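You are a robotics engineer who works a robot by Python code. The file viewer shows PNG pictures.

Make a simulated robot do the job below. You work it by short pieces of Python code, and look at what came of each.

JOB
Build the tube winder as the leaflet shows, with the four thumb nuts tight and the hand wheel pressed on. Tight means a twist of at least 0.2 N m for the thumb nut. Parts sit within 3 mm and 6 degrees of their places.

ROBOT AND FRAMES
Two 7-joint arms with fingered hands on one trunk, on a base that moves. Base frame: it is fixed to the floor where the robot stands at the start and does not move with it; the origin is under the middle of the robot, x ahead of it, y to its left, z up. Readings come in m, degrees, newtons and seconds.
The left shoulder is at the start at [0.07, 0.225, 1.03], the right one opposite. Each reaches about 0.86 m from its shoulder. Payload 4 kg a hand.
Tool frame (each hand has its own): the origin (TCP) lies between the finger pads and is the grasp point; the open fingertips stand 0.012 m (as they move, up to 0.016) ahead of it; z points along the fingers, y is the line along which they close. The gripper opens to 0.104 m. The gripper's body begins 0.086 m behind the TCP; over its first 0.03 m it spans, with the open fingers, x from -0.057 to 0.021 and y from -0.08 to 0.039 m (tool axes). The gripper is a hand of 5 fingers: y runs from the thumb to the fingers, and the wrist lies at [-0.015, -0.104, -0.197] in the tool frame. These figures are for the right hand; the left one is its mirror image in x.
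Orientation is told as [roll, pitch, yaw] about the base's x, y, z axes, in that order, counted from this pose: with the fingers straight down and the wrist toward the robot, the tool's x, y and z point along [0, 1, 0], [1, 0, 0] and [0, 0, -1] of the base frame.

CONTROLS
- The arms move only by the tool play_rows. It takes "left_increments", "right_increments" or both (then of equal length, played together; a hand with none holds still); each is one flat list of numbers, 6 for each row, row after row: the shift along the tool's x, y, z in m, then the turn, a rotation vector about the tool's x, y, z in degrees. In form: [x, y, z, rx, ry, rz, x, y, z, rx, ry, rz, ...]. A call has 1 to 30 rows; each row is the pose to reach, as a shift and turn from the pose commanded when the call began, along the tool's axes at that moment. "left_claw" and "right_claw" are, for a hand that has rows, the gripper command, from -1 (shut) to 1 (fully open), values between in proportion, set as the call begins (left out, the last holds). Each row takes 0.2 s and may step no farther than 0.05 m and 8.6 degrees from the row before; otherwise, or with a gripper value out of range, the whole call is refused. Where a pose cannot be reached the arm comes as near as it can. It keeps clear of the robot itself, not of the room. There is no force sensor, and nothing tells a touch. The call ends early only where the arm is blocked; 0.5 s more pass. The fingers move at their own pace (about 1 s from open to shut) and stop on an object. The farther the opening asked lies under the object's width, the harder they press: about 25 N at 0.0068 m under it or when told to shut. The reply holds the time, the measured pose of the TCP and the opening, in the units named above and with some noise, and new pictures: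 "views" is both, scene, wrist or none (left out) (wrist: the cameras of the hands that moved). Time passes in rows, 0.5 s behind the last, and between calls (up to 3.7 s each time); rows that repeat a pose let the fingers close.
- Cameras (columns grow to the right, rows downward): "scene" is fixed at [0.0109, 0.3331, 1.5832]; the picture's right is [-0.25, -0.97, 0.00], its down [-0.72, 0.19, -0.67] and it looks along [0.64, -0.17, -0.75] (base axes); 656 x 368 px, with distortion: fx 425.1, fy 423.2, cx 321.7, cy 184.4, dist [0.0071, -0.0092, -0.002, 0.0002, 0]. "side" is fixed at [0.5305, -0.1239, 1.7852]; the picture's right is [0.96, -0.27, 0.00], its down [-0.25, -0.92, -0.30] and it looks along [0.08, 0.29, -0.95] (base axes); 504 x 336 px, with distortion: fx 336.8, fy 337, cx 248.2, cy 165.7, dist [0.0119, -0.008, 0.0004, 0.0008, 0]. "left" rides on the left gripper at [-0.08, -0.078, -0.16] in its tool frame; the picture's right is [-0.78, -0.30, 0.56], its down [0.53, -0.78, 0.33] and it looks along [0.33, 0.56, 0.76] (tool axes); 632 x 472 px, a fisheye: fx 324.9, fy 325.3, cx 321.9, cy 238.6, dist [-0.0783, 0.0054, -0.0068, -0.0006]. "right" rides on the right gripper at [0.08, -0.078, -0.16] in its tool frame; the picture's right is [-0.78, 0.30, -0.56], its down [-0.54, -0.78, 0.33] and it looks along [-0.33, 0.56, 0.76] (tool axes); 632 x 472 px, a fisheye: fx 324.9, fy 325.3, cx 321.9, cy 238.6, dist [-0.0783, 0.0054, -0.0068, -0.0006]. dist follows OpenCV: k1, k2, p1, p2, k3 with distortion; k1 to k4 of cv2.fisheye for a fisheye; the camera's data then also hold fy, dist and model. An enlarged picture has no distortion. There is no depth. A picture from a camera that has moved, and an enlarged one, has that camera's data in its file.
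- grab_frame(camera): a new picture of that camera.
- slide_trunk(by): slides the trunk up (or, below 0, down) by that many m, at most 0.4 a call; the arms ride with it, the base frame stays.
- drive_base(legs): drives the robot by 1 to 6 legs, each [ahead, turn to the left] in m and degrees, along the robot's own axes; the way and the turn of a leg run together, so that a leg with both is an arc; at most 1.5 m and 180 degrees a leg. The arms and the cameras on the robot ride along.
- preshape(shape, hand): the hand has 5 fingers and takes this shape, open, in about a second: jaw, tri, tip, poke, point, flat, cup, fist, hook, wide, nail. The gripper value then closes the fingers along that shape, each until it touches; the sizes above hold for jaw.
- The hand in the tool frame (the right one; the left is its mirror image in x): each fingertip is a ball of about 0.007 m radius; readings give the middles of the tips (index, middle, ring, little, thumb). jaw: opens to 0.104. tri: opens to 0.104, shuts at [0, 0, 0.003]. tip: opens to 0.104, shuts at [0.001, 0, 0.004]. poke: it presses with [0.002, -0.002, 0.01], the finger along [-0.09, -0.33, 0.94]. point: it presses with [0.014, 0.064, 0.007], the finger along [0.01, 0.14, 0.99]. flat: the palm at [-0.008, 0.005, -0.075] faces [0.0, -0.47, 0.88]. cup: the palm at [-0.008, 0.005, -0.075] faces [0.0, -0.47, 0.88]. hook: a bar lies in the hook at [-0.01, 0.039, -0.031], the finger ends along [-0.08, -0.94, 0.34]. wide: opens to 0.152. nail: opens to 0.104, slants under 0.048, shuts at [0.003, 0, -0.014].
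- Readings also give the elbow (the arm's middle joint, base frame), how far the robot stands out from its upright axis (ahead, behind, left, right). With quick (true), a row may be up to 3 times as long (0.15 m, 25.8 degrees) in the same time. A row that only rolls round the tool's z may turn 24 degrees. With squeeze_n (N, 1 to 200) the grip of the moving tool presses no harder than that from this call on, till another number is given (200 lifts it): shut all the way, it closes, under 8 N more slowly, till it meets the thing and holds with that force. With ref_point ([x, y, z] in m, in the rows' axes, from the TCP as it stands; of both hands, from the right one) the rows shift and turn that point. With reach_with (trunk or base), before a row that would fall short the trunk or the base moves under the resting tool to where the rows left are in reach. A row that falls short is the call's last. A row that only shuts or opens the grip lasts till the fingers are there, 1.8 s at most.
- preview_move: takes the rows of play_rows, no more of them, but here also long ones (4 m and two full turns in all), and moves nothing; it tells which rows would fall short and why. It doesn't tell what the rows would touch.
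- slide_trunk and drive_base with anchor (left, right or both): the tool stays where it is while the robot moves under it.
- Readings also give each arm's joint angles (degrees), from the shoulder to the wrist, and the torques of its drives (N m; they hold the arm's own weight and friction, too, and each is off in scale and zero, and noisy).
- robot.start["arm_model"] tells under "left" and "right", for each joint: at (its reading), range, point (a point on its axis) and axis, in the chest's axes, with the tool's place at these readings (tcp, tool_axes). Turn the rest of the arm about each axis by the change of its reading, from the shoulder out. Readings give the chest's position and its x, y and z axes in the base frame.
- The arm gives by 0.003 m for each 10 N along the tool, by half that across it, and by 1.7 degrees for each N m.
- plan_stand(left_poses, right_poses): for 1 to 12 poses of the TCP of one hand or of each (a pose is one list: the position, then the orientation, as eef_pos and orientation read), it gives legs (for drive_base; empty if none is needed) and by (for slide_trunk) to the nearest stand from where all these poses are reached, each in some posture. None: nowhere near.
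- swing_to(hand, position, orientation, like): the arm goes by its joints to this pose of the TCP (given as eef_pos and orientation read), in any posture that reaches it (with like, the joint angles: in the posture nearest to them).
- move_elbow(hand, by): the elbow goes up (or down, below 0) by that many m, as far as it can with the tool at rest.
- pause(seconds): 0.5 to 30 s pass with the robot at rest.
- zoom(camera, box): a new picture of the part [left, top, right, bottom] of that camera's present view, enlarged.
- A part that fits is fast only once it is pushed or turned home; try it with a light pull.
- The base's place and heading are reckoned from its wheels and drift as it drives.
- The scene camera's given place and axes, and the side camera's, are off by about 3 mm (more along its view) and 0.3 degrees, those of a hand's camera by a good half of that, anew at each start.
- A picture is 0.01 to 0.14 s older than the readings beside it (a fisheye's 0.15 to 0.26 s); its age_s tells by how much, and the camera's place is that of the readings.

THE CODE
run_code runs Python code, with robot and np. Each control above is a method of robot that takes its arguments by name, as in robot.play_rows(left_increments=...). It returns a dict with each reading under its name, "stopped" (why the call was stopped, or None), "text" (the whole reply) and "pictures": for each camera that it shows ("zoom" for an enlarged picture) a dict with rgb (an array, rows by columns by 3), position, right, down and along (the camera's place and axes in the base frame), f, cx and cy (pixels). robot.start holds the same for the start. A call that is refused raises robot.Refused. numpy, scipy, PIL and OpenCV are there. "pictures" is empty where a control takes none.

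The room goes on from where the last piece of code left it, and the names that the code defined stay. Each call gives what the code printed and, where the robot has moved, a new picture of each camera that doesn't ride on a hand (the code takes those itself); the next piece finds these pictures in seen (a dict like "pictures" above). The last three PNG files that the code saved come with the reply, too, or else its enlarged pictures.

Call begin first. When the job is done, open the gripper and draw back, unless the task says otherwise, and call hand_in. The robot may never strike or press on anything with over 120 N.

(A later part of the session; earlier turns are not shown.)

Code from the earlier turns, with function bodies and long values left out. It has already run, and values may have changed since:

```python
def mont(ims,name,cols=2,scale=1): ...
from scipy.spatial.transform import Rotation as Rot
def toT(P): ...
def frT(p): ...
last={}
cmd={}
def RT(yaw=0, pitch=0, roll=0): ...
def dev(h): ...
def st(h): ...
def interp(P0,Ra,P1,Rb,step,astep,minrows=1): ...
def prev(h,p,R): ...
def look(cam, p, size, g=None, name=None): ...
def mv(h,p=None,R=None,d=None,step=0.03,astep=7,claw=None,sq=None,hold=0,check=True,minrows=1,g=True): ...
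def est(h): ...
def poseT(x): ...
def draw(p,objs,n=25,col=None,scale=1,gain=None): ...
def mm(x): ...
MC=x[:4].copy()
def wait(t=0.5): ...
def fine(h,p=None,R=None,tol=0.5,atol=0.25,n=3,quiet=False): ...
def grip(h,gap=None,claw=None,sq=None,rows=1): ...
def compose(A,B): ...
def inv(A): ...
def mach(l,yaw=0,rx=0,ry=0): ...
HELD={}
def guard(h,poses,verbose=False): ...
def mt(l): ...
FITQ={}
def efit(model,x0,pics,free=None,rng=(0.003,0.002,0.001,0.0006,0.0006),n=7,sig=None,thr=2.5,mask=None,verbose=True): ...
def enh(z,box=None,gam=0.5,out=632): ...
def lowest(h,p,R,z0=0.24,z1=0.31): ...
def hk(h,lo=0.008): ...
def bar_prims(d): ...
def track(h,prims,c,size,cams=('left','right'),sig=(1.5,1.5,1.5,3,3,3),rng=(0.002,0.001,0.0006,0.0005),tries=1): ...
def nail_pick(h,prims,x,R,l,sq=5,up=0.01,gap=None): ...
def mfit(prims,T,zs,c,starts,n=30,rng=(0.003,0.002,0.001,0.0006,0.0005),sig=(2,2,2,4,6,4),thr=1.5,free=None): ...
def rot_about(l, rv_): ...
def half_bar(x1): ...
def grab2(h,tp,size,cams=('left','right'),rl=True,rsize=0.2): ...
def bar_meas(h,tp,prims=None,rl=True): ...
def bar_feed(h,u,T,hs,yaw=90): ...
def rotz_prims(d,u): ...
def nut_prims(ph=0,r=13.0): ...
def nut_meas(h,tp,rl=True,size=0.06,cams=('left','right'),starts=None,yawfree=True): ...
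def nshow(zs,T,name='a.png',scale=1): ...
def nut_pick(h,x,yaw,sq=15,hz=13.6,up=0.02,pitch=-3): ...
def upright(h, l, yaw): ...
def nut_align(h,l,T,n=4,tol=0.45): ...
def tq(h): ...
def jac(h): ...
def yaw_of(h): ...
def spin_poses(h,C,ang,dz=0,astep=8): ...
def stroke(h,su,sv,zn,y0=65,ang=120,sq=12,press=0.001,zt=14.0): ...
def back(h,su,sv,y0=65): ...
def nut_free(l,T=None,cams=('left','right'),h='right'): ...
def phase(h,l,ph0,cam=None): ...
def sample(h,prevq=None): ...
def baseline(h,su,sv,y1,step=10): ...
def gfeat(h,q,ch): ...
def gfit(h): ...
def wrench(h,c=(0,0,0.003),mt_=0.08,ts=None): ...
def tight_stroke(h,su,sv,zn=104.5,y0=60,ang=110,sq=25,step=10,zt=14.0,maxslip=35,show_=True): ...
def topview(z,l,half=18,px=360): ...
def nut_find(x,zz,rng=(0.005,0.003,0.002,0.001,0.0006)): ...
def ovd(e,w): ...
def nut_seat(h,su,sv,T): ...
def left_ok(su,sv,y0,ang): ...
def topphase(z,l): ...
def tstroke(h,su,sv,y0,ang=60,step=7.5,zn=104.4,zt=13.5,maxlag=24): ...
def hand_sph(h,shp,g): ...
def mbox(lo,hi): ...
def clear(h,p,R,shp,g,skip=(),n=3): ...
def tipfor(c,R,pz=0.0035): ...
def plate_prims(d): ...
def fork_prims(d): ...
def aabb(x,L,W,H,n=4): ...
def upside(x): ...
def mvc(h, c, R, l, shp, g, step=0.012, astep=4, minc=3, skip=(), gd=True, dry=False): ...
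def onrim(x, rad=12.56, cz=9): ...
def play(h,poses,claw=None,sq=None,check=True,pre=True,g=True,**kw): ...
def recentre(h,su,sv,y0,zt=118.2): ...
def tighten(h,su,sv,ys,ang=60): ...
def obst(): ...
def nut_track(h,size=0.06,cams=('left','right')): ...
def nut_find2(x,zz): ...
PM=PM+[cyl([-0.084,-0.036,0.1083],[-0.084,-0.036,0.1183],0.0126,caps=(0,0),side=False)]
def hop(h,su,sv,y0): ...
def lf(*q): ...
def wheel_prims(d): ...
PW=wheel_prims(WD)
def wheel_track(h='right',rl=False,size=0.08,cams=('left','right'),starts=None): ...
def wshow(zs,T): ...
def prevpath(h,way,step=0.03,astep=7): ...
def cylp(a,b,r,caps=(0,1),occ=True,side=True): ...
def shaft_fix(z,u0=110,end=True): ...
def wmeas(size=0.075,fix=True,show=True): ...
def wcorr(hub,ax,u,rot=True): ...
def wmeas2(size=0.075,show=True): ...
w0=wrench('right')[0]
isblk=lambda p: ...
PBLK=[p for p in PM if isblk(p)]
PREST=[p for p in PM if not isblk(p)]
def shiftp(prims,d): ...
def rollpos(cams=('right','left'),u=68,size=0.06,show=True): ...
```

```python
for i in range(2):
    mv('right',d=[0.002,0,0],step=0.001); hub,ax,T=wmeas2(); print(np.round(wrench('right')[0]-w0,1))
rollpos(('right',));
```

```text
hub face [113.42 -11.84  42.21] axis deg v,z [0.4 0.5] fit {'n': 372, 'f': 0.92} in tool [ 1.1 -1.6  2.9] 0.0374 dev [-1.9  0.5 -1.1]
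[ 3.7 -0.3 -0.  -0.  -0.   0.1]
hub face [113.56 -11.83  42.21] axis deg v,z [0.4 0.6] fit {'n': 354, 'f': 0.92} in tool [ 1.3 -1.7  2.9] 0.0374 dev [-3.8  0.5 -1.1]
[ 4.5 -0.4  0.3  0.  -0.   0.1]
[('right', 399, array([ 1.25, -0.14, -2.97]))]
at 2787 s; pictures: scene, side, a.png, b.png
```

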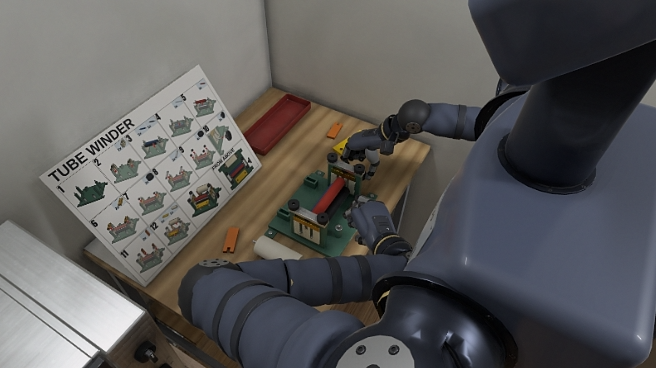

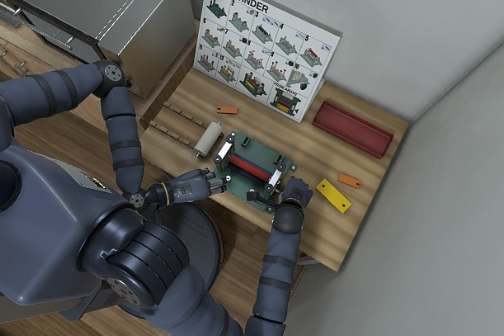

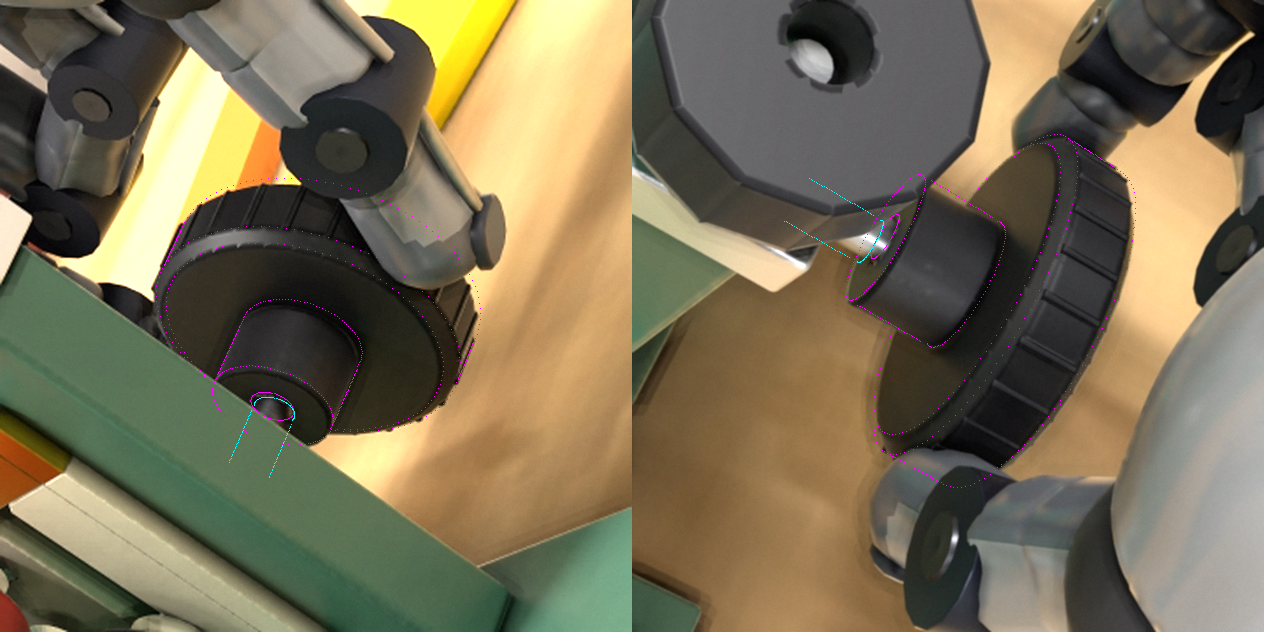

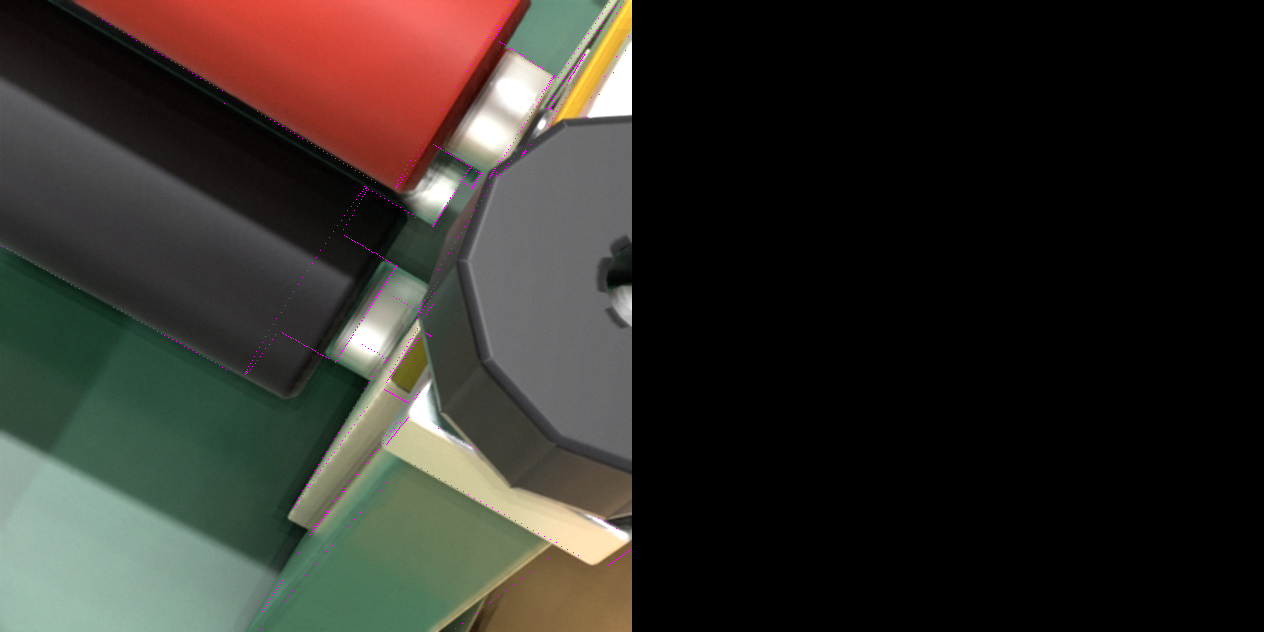

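```python
mv('right',d=[-0.0075,0,0],step=0.002); hub,ax,T=wmeas2(); print(np.round(wrench('right')[0]-w0,1))
PGR=(toT(cmd['right'][0]).copy(),cmd['right'][1].copy()); print(PGR[0], toT(est('right')[0]))
grip('right',gap=0.058,rows=3); wait()
mv('right',d=[0.022,0,0.0],step=0.008); wait()
for roll in (30,40,45):
    R=RT(0,0,roll); p=mt([146,-13.5,42.4])-toT(R@[0,0,0.004]); print(roll,clear('right',p,R,'tip',0),prev('right',p,R)[:100].split('\n')[0],guard('right',interp(*cmd['right'],frT(p),R,0.02,6,1))[-1:])
z=look('right',mt([120,-13.5,42.4]),0.1); z2=look('left',mt([120,-13.5,42.4]),0.1); mont([enh(z),enh(z2)],'b.png')
```

```text
hub face [110.5  -12.37  43.02] axis deg v,z [-0.2  1. ] fit {'n': 321, 'f': 0.93} in tool [ 0.3 -2.3  1.7] 0.0371 dev [-0.   0.1 -1.9]
[-2.9  1.3 -1.   0.  -0.   0.1]
[0.4384 0.5336 0.8056] [0.4381 0.5347 0.8043]
gap 0.0592 [[0.0007, 0.0358, 0.0041], [-0.0095, -0.0041, -0.0481], [-0.0251, -0.0068, -0.055], [-0.0365, -0.0073, -0.0619], [0.0002, -0.0368, 0.0028]]
30 [(15, 'shaft', (0, 7, 3)), (43, 'sideR', (0, 7, 3)), (44, 'mplate', (0, 7, 3))] every row is in reach []
40 [(15, 'shaft', (0, 7, 3)), (36, 'table', (-43, 35, -38)), (42, 'plate0', (-43, 35, -38))] every row is in reach []
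45 [(15, 'shaft', (0, 7, 3)), (31, 'table', (-43, 35, -38)), (38, 'plate1', (-43, 35, -38))] every row is in reach []
at 2797 s; pictures: scene, side, a.png, b.png
```

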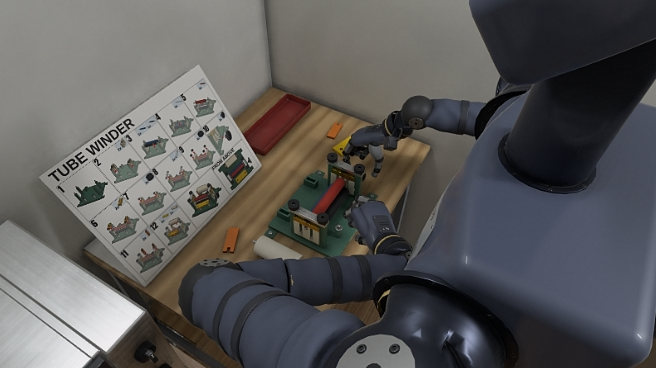

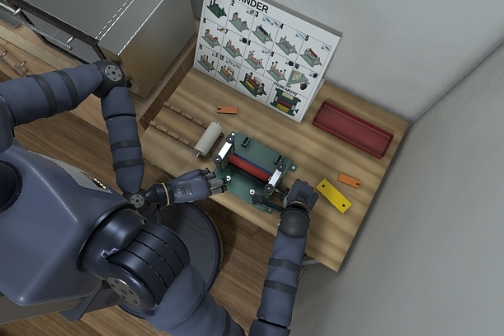

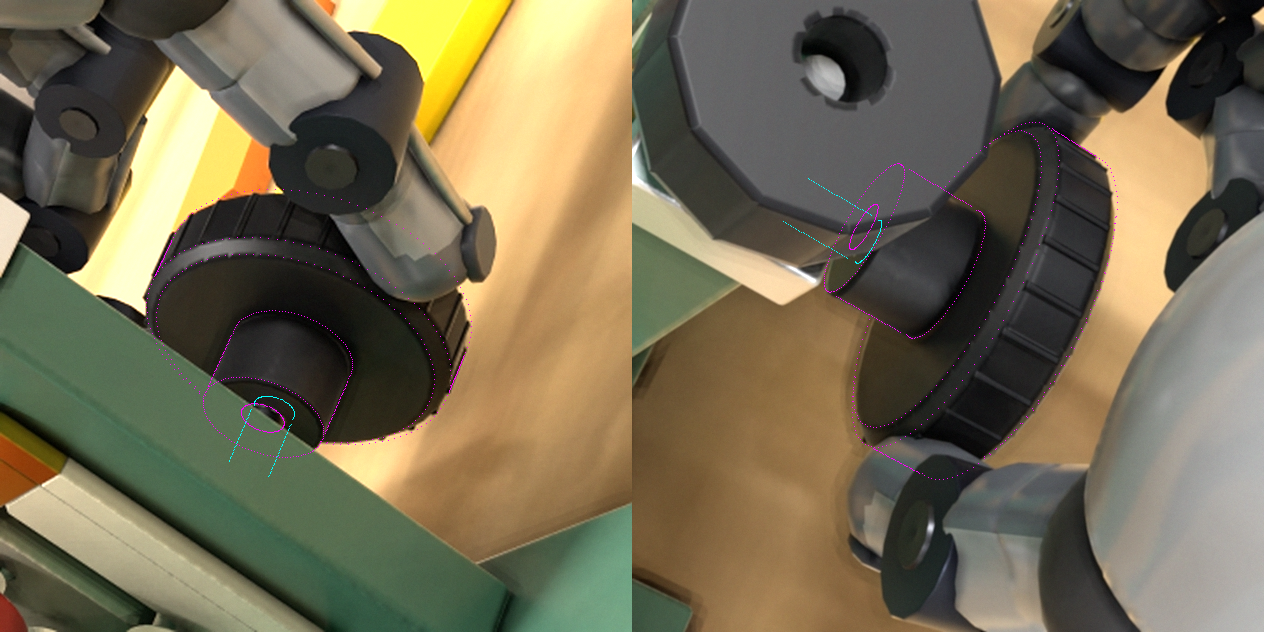

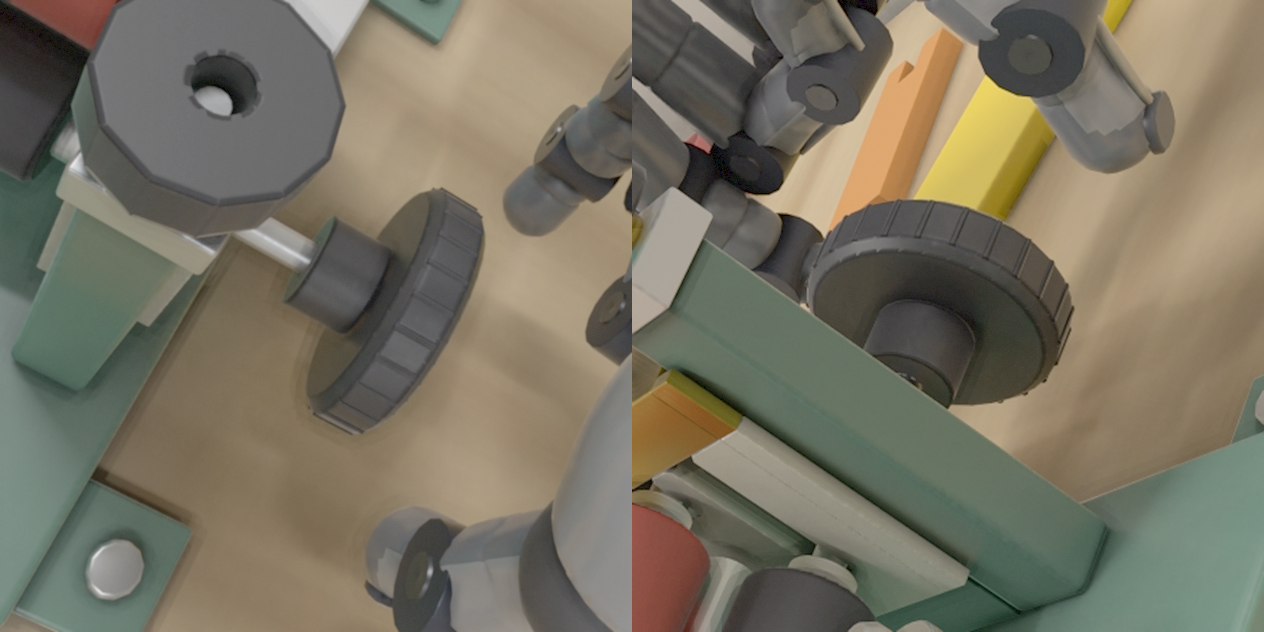

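```python
def wheelT(u): 
    P,Rm=mach([u+23.5,-13.5,42.4]); return P,Rm@Rot.from_euler('y',-90,degrees=True).as_matrix()
def wu(cam='left',show=True,u0=110):
    wait(); z=look(cam,mt([122,-13.5,42.4]),0.075); 
    if cam=='left': z['position']=z['position']-z['right']*0.0013
    best=None
    for s in (0,-1.5,1.5):
        x=efit(lambda x,p:(PW,(wheelT(u0+x[0])[0]+frT([0,0,x[1]/1000]),wheelT(0)[1])),[s,0],[z],rng=(0.0015,0.001,0.0006,0.0004),n=16,sig=[3,1],thr=1.0,verbose=False)
        if best is None or FITQ['n']>best[0]: best=(FITQ['n'],x)
    x=best[1]
    if show: mont([draw(z,[(PW,(wheelT(u0+x[0])[0]+frT([0,0,x[1]/1000]),wheelT(0)[1]))],gain=2,n=40)],'a.png')
    return best[0],round(u0+x[0],2),round(x[1],2)
print(wu())
R=RT(0,0,40); mvc('right',mt([156,-13.5,43]),R,[0,0,0.004],'tip',58,step=0.006,astep=6)
grip('right',claw=-1,sq=20,rows=4); fine('right')
w0=wrench('right')[0]
for d in (0.010,0.003,0.003,0.003):
    mv('right',d=[-d,0,0],step=0.002); r=wu(); print(r,np.round(wrench('right')[0]-w0,1),np.round(dev('right')[0],1),last['right_fingertips'][0],last['right_fingertips'][4])
z=look('right',mt([130,-13.5,42.4]),0.1); mont([enh(z)],'b.png')
```

```text
(180, np.float64(108.54), np.float64(1.11))
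gap 0.0 [[0.0024, 0.0015, 0.0039], [-0.0092, -0.004, -0.0545], [-0.0241, -0.0067, -0.062], [-0.0355, -0.0074, -0.0669], [-0.0014, -0.0071, 0.003]]
fine r [0.4679 0.5313 0.8061] [-0.2 -0.8  0.3] [-0.13  0.31  0.09]
(178, np.float64(108.52), np.float64(1.14)) [ 0.   0.  -0.3 -0.   0.  -0. ] [ 0.6 -1.2  0.6] [0.0026, -0.0039, 0.0017] [-0.0075, -0.0019, 0.0024]
(175, np.float64(108.58), np.float64(1.02)) [-1.5 -0.4 -0.7  0.  -0.  -0.1] [-0.  -1.8  0.1] [0.0026, -0.0039, 0.0017] [-0.0075, -0.0019, 0.0024]
(170, np.float64(108.12), np.float64(0.68)) [-5.4 -0.7 -0.6  0.  -0.  -0. ] [ 2.4 -2.2  0.9] [0.0026, -0.0039, 0.0017] [-0.0083, -0.0016, 0.0018]
(150, np.float64(108.41), np.float64(0.71)) [-10.    0.4  -2.3   0.    0.   -0. ] [ 5.3 -1.7  0.9] [0.0026, -0.0037, 0.0025] [-0.0083, -0.0016, 0.0018]
at 2818 s; pictures: scene, side, a.png, b.png
```

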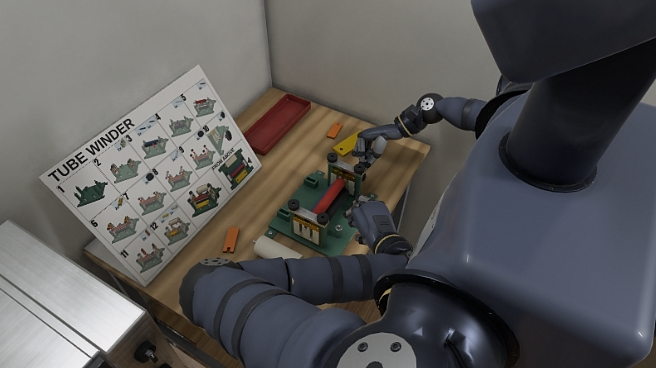

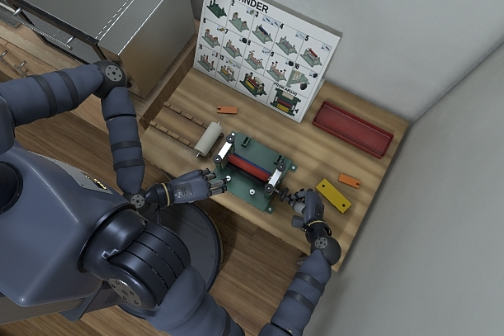

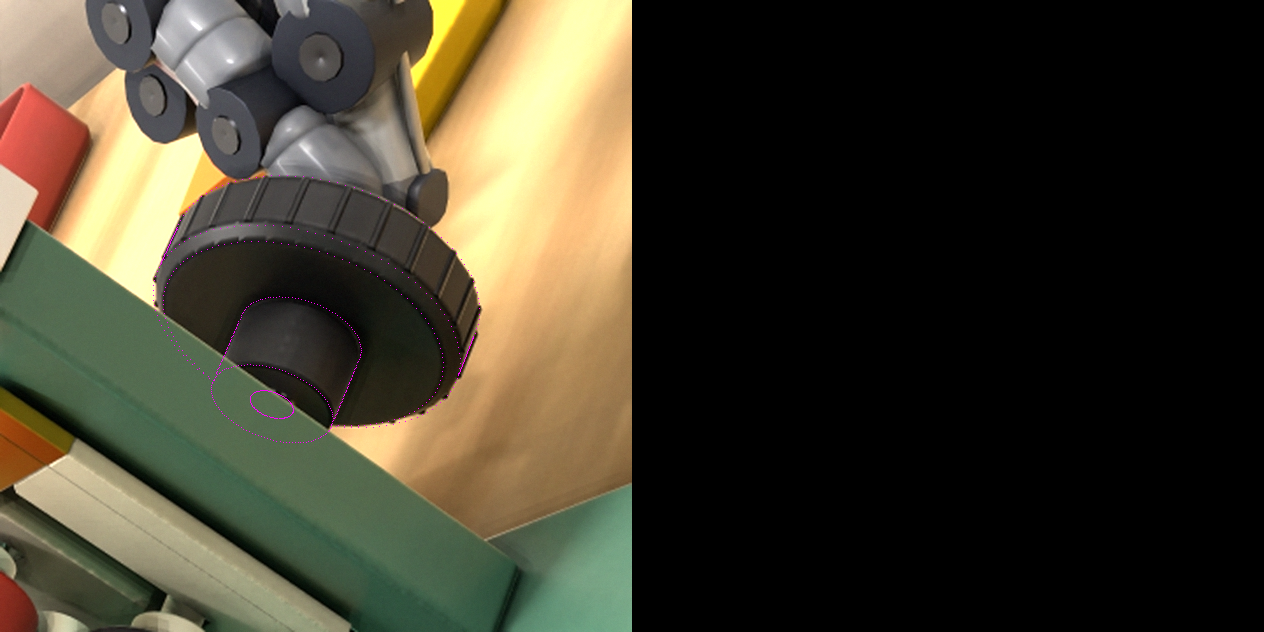

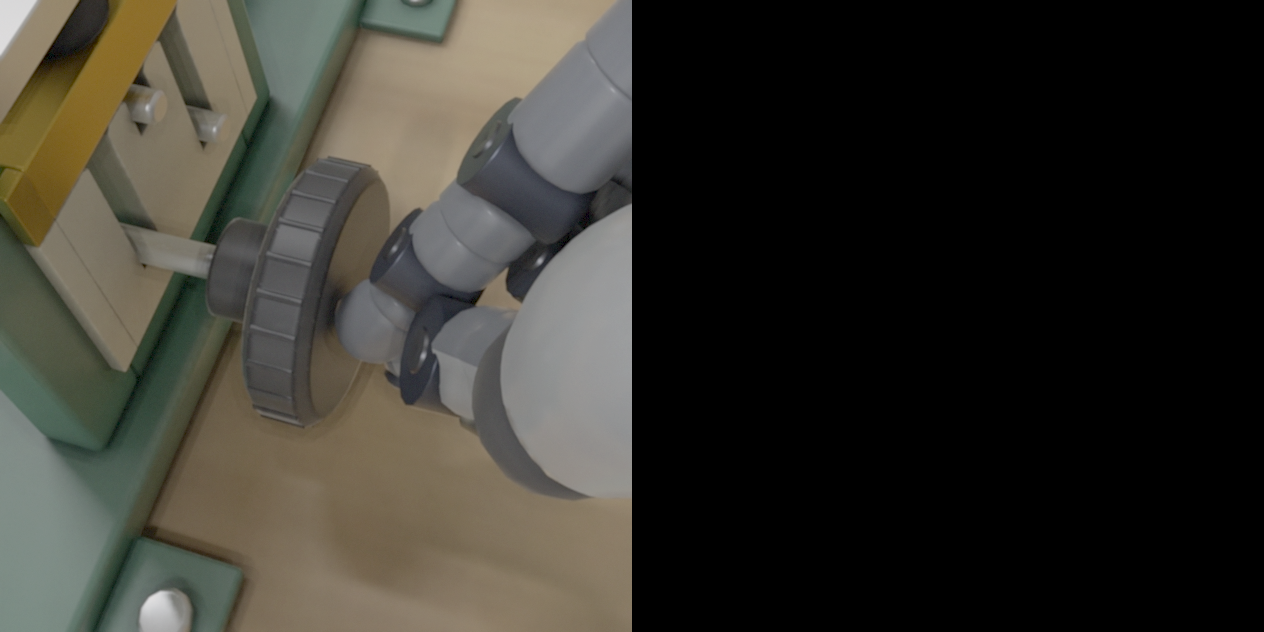

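```python
for d in (0.003,0.003,0.003,0.003):
    mv('right',d=[-d,0.0004,0],step=0.002); r=wu(); w=wrench('right')[0]-w0; print(r,np.round(w,1),np.round(dev('right')[0],1),last['right_fingertips'][0],last['right_fingertips'][4],last['stopped'])
    if w[0]<-29: break
z=look('right',mt([130,-13.5,42.4]),0.1)
mv('right',p=mt([158,-13.5,43])-toT(R@[0,0,0.004]),step=0.004); print(wu(),st('right'))
z2=look('right',mt([130,-13.5,42.4]),0.1); mont([enh(z),enh(z2)],'b.png')
```

```text
(158, np.float64(108.82), np.float64(0.23)) [-15.4   0.2  -0.8   0.    0.   -0. ] [ 8.3 -1.8  1.3] [0.0026, -0.0037, 0.0025] [-0.0083, -0.0016, 0.0018] None
(151, np.float64(109.05), np.float64(0.35)) [-19.5   0.6  -0.5   0.    0.   -0.1] [11.2 -1.8  1.3] [0.0026, -0.0037, 0.0025] [-0.0074, -0.003, 0.0012] None
STOP None r T=[0.4532 0.532  0.8071] o=[39.6 -0.1 -0.4] dev=[13.3 -0.4  1. ] [ 0.1 -0.4 -0.4] gap=0.0 q=[-28.9, 48.8, 12.3, 100.1, 98.1, -44.5, -13.4] elb=[0.56 0.13 1.03]
Traceback (most recent call last):
  File "code17", line 32, in mv
    return play(h,ps,claw,sq,check,g=g)
  File "code217", line 8, in play
    return _play_g(h,poses,claw,sq,check,pre,g,**kw)
  File "code24", line 20, in play
    r=_play(h,poses[i:j],claw if i==0 else None,sq if i==0 else None,check,pre,**kw)
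  File "code14", line 21, in play
    if check: raise Stop(str(r['stopped']))
              ^^^^^^^^^^^^^^^^^^^^^^^^^^^^^
Stop: None
at 2826 s; pictures: scene, side, a.png
```

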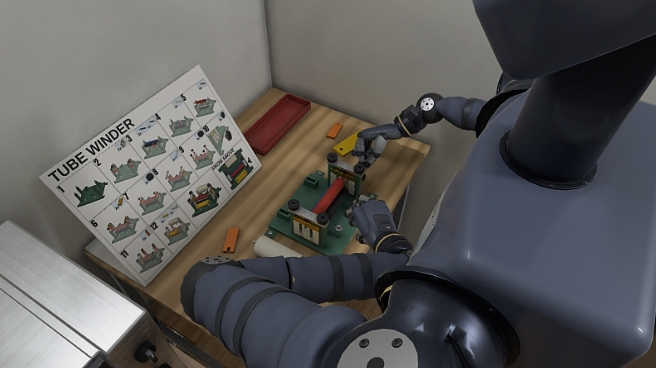

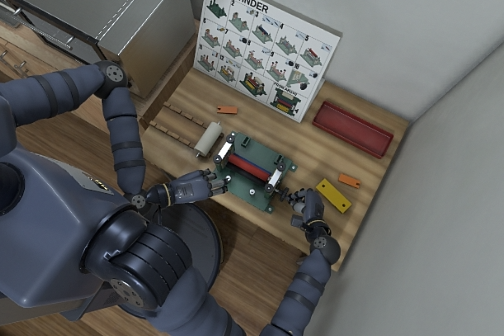

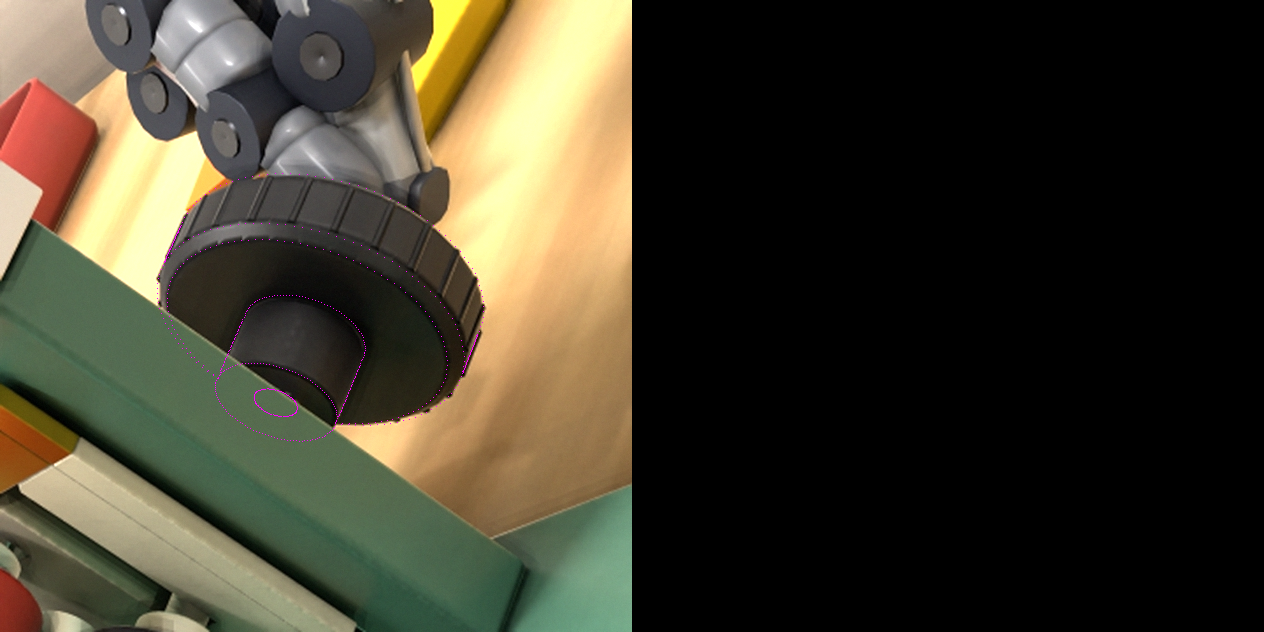

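```python
print(wu(),np.round(wrench('right')[0]-w0,1),last['chest position'],st('left'))
z=look('right',mt([130,-13.5,42.4]),0.1)
print(toT(cmd['right'][0]))
mv('right',d=[0.024,0,0],step=0.004,check=False); print(wu(),st('right'))
z2=look('right',mt([130,-13.5,42.4]),0.1); mont([enh(z),enh(z2)],'b.png')
```

```text
(180, np.float64(107.52), np.float64(1.52)) [-25.6   0.2   0.4   0.    0.   -0. ] [0.176, 0.0442, 1.2309] l T=[0.2605 0.4406 0.8593] o=[ 20.5 -29.6 -55.3] dev=[ 0.5  0.6 -0.7] [ 0.1  0.6 -0.1] gap=0.0371 q=[58.6, -6.4, -126.8, 114.4, -20.6, -94.4, 86.0] elb=[-0.08  0.5   1.05]
[0.4399 0.5325 0.8061]
(129, np.float64(108.21), np.float64(1.18)) r T=[0.4621 0.5329 0.8078] o=[40.3  0.2  0.1] dev=[-1.8  0.4  1.7] [-0.2  0.3  0.1] gap=0.0 q=[-27.7, 48.7, 13.1, 97.2, 101.0, -47.2, -16.4] elb=[0.56 0.13 1.03]
at 2834 s; pictures: scene, side, a.png, b.png
```

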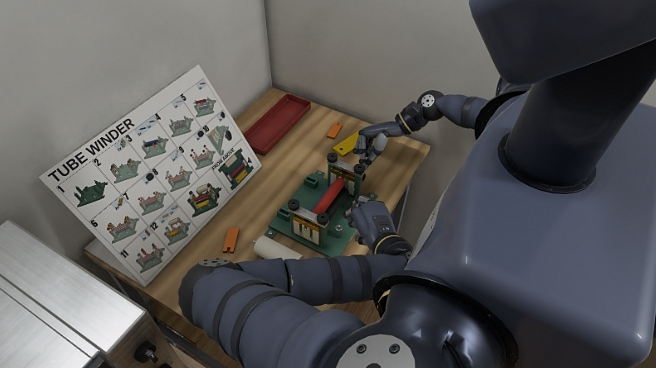

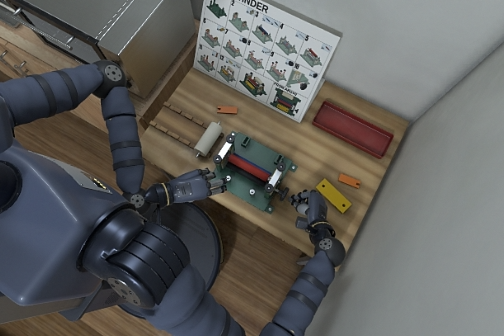

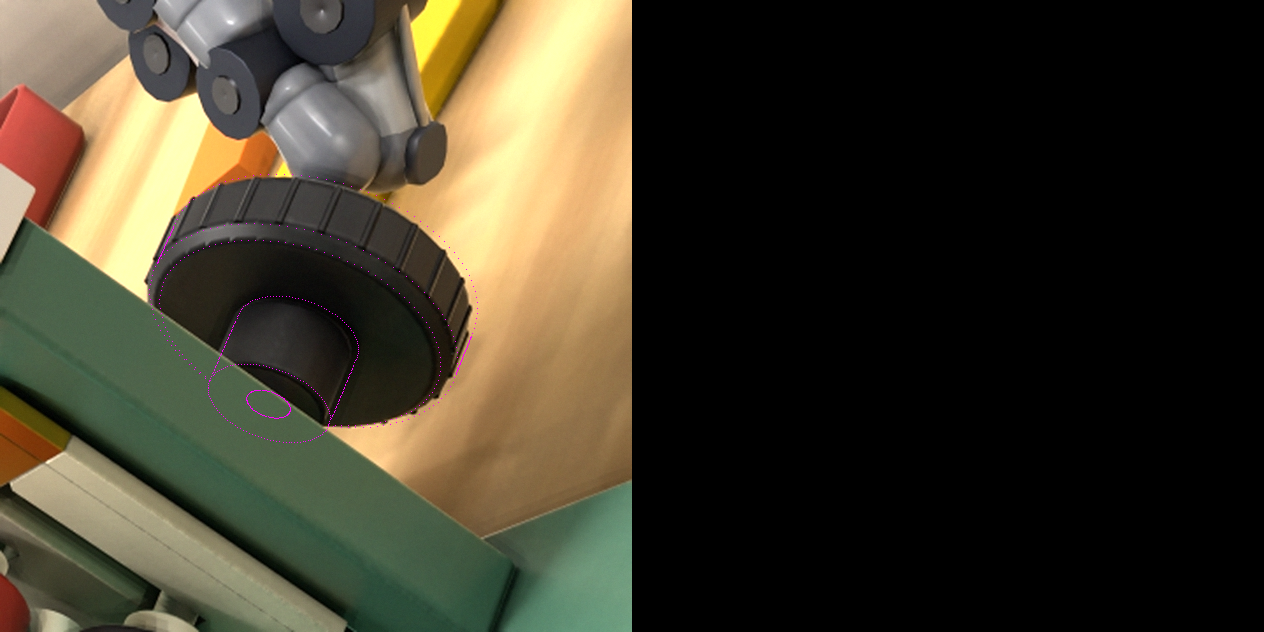

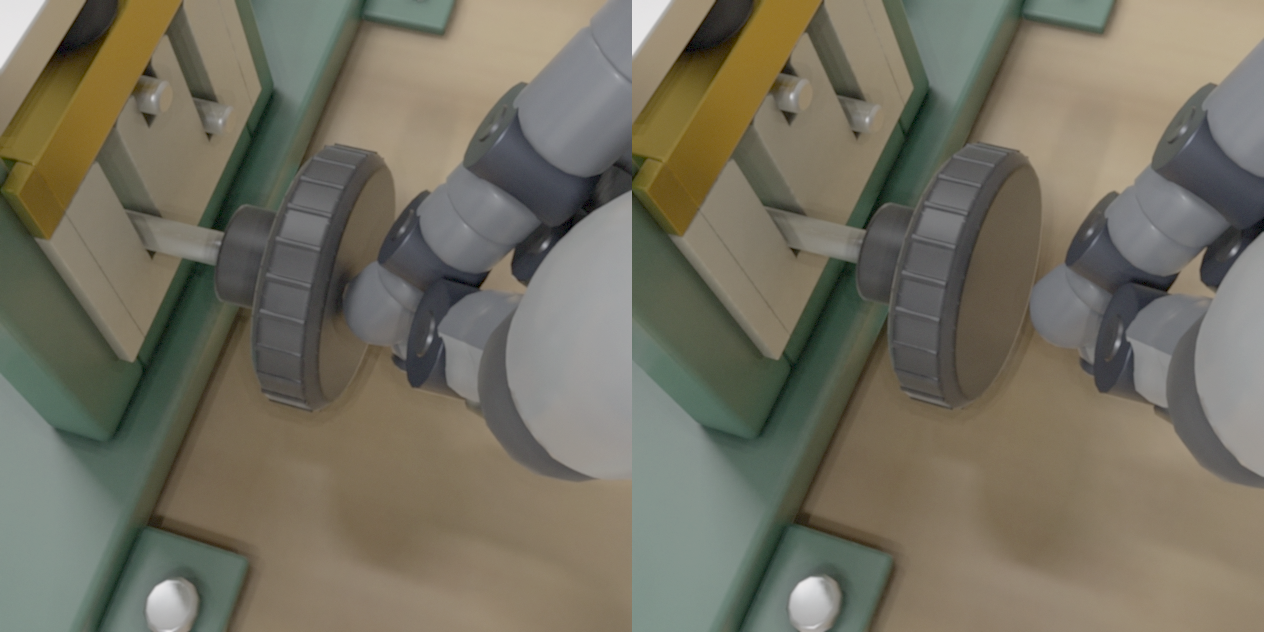

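```python
R=RT(0.13,0,6); mvc('right',mt([158,-13.5,43]),R,[0,0,0.0035],'tip',0,step=0.006,astep=6)
grip('right',gap=0.058,rows=4)
mvc('right',mt([145,-13.5,42.6]),R,[0,0,0.0035],'tip',58,step=0.006); fine('right')
mvc('right',mt([127.0,-13.5,42.6]),R,[0,0,0.0035],'tip',58,step=0.005,skip=('shaft',)); fine('right',n=2)
HELD['right']=compose(inv(est('right')),wheelT(109.0)); hub,ax,T=wmeas2(); print(last['right_fingertips']); rollpos(('right',));
```

```text
elbow [0.565 0.123 1.036] [] None
gap 0.0561 [[0.0, 0.0362, 0.0042], [-0.0095, -0.0035, -0.047], [-0.0245, -0.0075, -0.0556], [-0.0361, -0.0082, -0.0632], [-0.0002, -0.0363, 0.0032]]
fine r [0.4547 0.5312 0.8061] [ 0.3 -0.1  0.2] [-0.12 -0.05  0.17]
fine r [0.4367 0.5312 0.8061] [ 0.8 -0.3 -0.2] [ 0.17  0.14 -0.09]
hub face [108.79 -13.09  43.77] axis deg v,z [0.4 0.7] fit {'n': 300, 'f': 0.86} in tool [1.2 0.6 2.4] 0.0561 dev [ 0.4 -0.2  0.2]
[[0.0, 0.0362, 0.0042], [-0.0095, -0.0035, -0.047], [-0.0245, -0.0075, -0.0556], [-0.0361, -0.0082, -0.0632], [-0.0002, -0.0363, 0.0032]]
[('right', 452, array([ 0.29,  0.33, -1.5 ]))]
at 2847 s; pictures: scene, side, a.png, b.png
```

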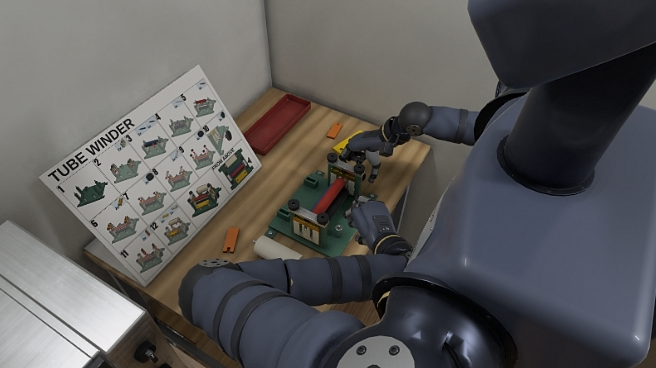

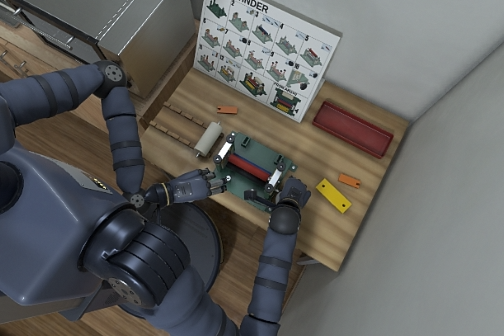

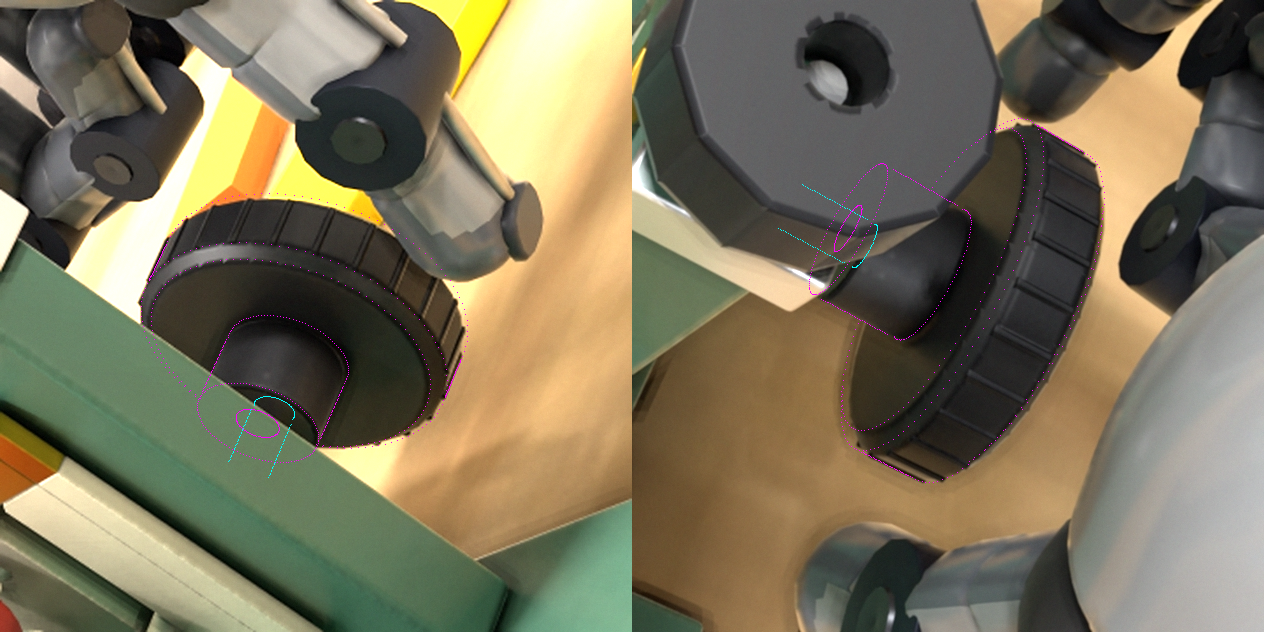

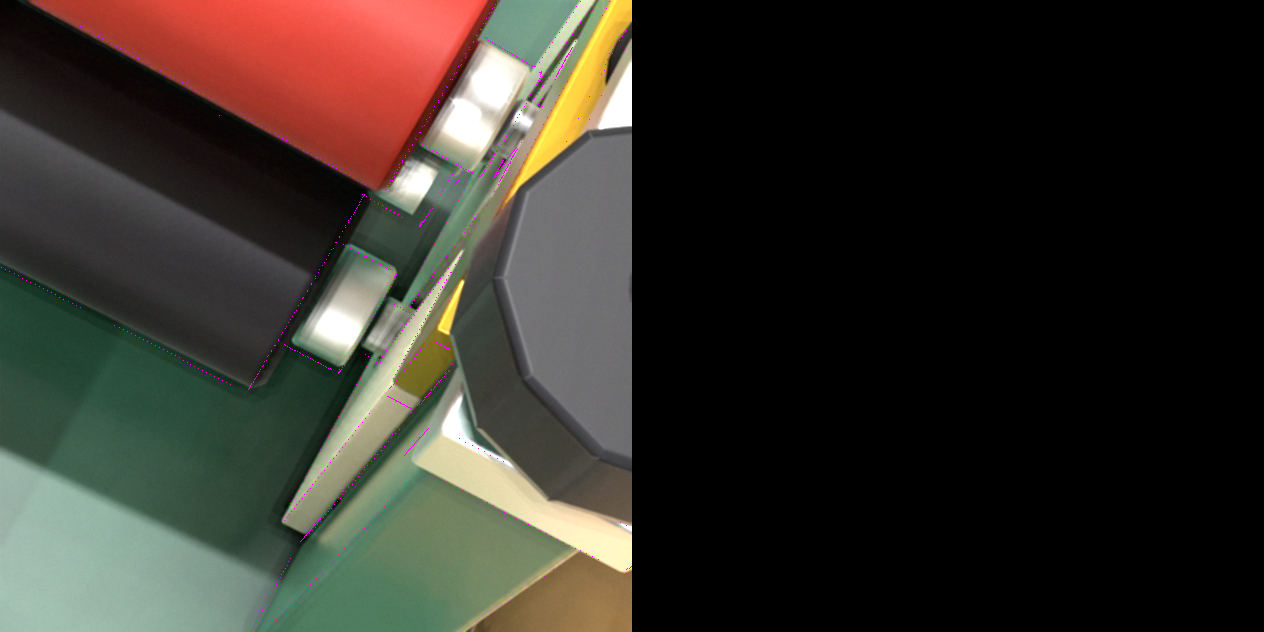

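```python
mv('right',d=[-0.0008,0,0.0005]); grip('right',claw=-1,sq=18,rows=4); wait(); w0=wrench('right')[0]; print(np.round(w0,1))
HELD['right']=compose(inv(est('right')),wheelT(109.0))
for d in (0.005,0.003,0.003):
    mv('right',d=[d,0,0],step=0.001); HELD['right']=compose(inv(est('right')),wheelT(113.0)); hub,ax,T=wmeas2(); w=wrench('right')[0]; print(np.round(w,1))
    if w[0]>7.5: break
```

```text
gap 0.0391 [[0.0001, 0.0294, 0.0041], [-0.0084, -0.0031, -0.0558], [-0.0243, -0.0075, -0.0628], [-0.0355, -0.0061, -0.0691], [-0.0003, -0.0239, 0.003]]
[-0.9  0.5 -1.5 -0.   0.  -0.1]
hub face [112.37 -11.73  43.21] axis deg v,z [0.4 0.6] fit {'n': 340, 'f': 0.94} in tool [-0.9  1.   5.3] 0.0391 dev [-1.4  0.9  0.9]
[ 2.8  0.2 -2.4  0.   0.  -0.1]
hub face [113.1  -12.42  43.68] axis deg v,z [ 0.1 -0.4] fit {'n': 388, 'f': 0.95} in tool [-0.1  1.   5.3] 0.0395 dev [-2.6 -0.2  2.1]
[ 5.4 -0.8 -2.1 -0.   0.  -0.2]
hub face [120.06 -13.25  42.18] axis deg v,z [-3.4  2.6] fit {'n': 340, 'f': 0.9} in tool [-1.2  1.5  5.8] 0.0393 dev [ 0.2 -0.7  2. ]
[-0.1 -1.2 -0.5  0.   0.  -0.1]
at 2859 s; pictures: scene, side, a.png
```

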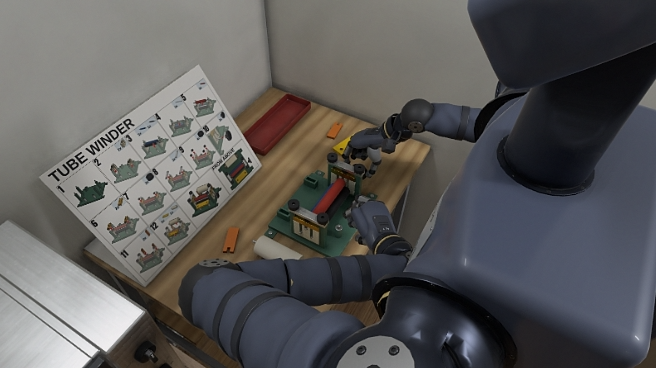

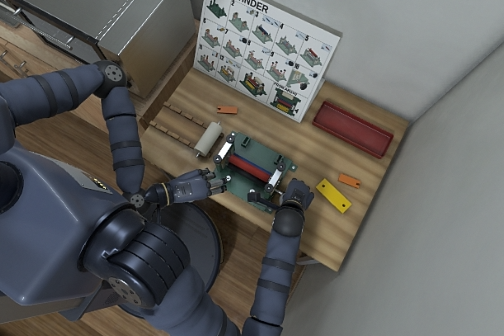

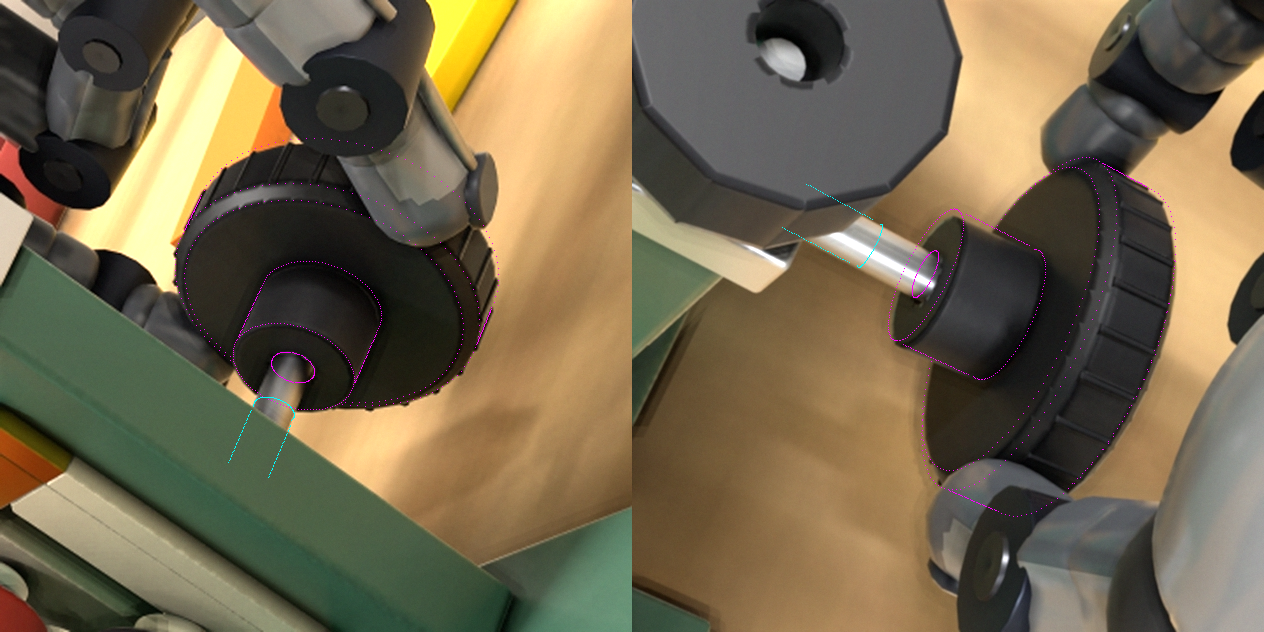

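```python
HELD['right']=compose(inv(est('right')),T)
for d in (0.004,0.004,0.003,0.003,0.002,0.002):
    mv('right',d=[-d,0,0],step=0.001)
    uu=max(109.0,hub[0]-d*1000); HELD['right']=compose(inv(est('right')),wheelT(uu)); hub,ax,T=wmeas2(); w=wrench('right')[0]; print(np.round(w,1),last['right_fingertips'][0],last['right_fingertips'][4])
    H=compose(inv(est('right')),T)
    if w[0]<-12 or (H[0]+H[1]@[0,0,0.0056])[0]<-0.0035: break
```

```text
hub face [116.7  -12.66  42.53] axis deg v,z [1.5 4.6] fit {'n': 387, 'f': 0.93} in tool [-1.1  1.1  6.3] 0.0382 dev [ 1.9 -1.   0.6]
[-1.9 -0.1 -2.5 -0.   0.  -0.1] [-0.0003, 0.0291, 0.0048] [0.0008, -0.0253, 0.0029]
hub face [111.81 -13.46  42.92] axis deg v,z [2.2 3. ] fit {'n': 355, 'f': 0.86} in tool [-1.1  0.9  5.9] 0.0382 dev [ 0.1 -1.8  1.4]
[-1.6  0.8 -1.5 -0.   0.  -0.1] [-0.0018, 0.029, 0.0045] [0.0, -0.0253, 0.003]
hub face [110.84 -12.46  42.44] axis deg v,z [0.6 1.9] fit {'n': 334, 'f': 0.94} in tool [-2.5  1.3  6.5] 0.0382 dev [ 0.  -1.3  2.7]
[-2.7  0.6 -2.6 -0.  -0.  -0.1] [-0.0018, 0.029, 0.0045] [-0.0011, -0.0251, 0.0034]
hub face [109.59 -12.71  42.26] axis deg v,z [0.2 1. ] fit {'n': 314, 'f': 0.96} in tool [-3.3  2.   7. ] 0.0378 dev [ 1.2 -1.   3.3]
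[-3.8 -1.1 -3.2 -0.  -0.  -0.1] [-0.0018, 0.029, 0.0045] [-0.0011, -0.0251, 0.0034]
hub face [109.43 -12.69  42.21] axis deg v,z [-0.1  0.8] fit {'n': 295, 'f': 0.94} in tool [-3.9  1.8  6.8] 0.0378 dev [ 2.6 -0.9  3.2]
[-5.2 -0.  -4.5 -0.   0.  -0.1] [-0.0018, 0.029, 0.0045] [-0.0024, -0.0253, 0.0027]
at 2870 s; pictures: scene, side, a.png
```

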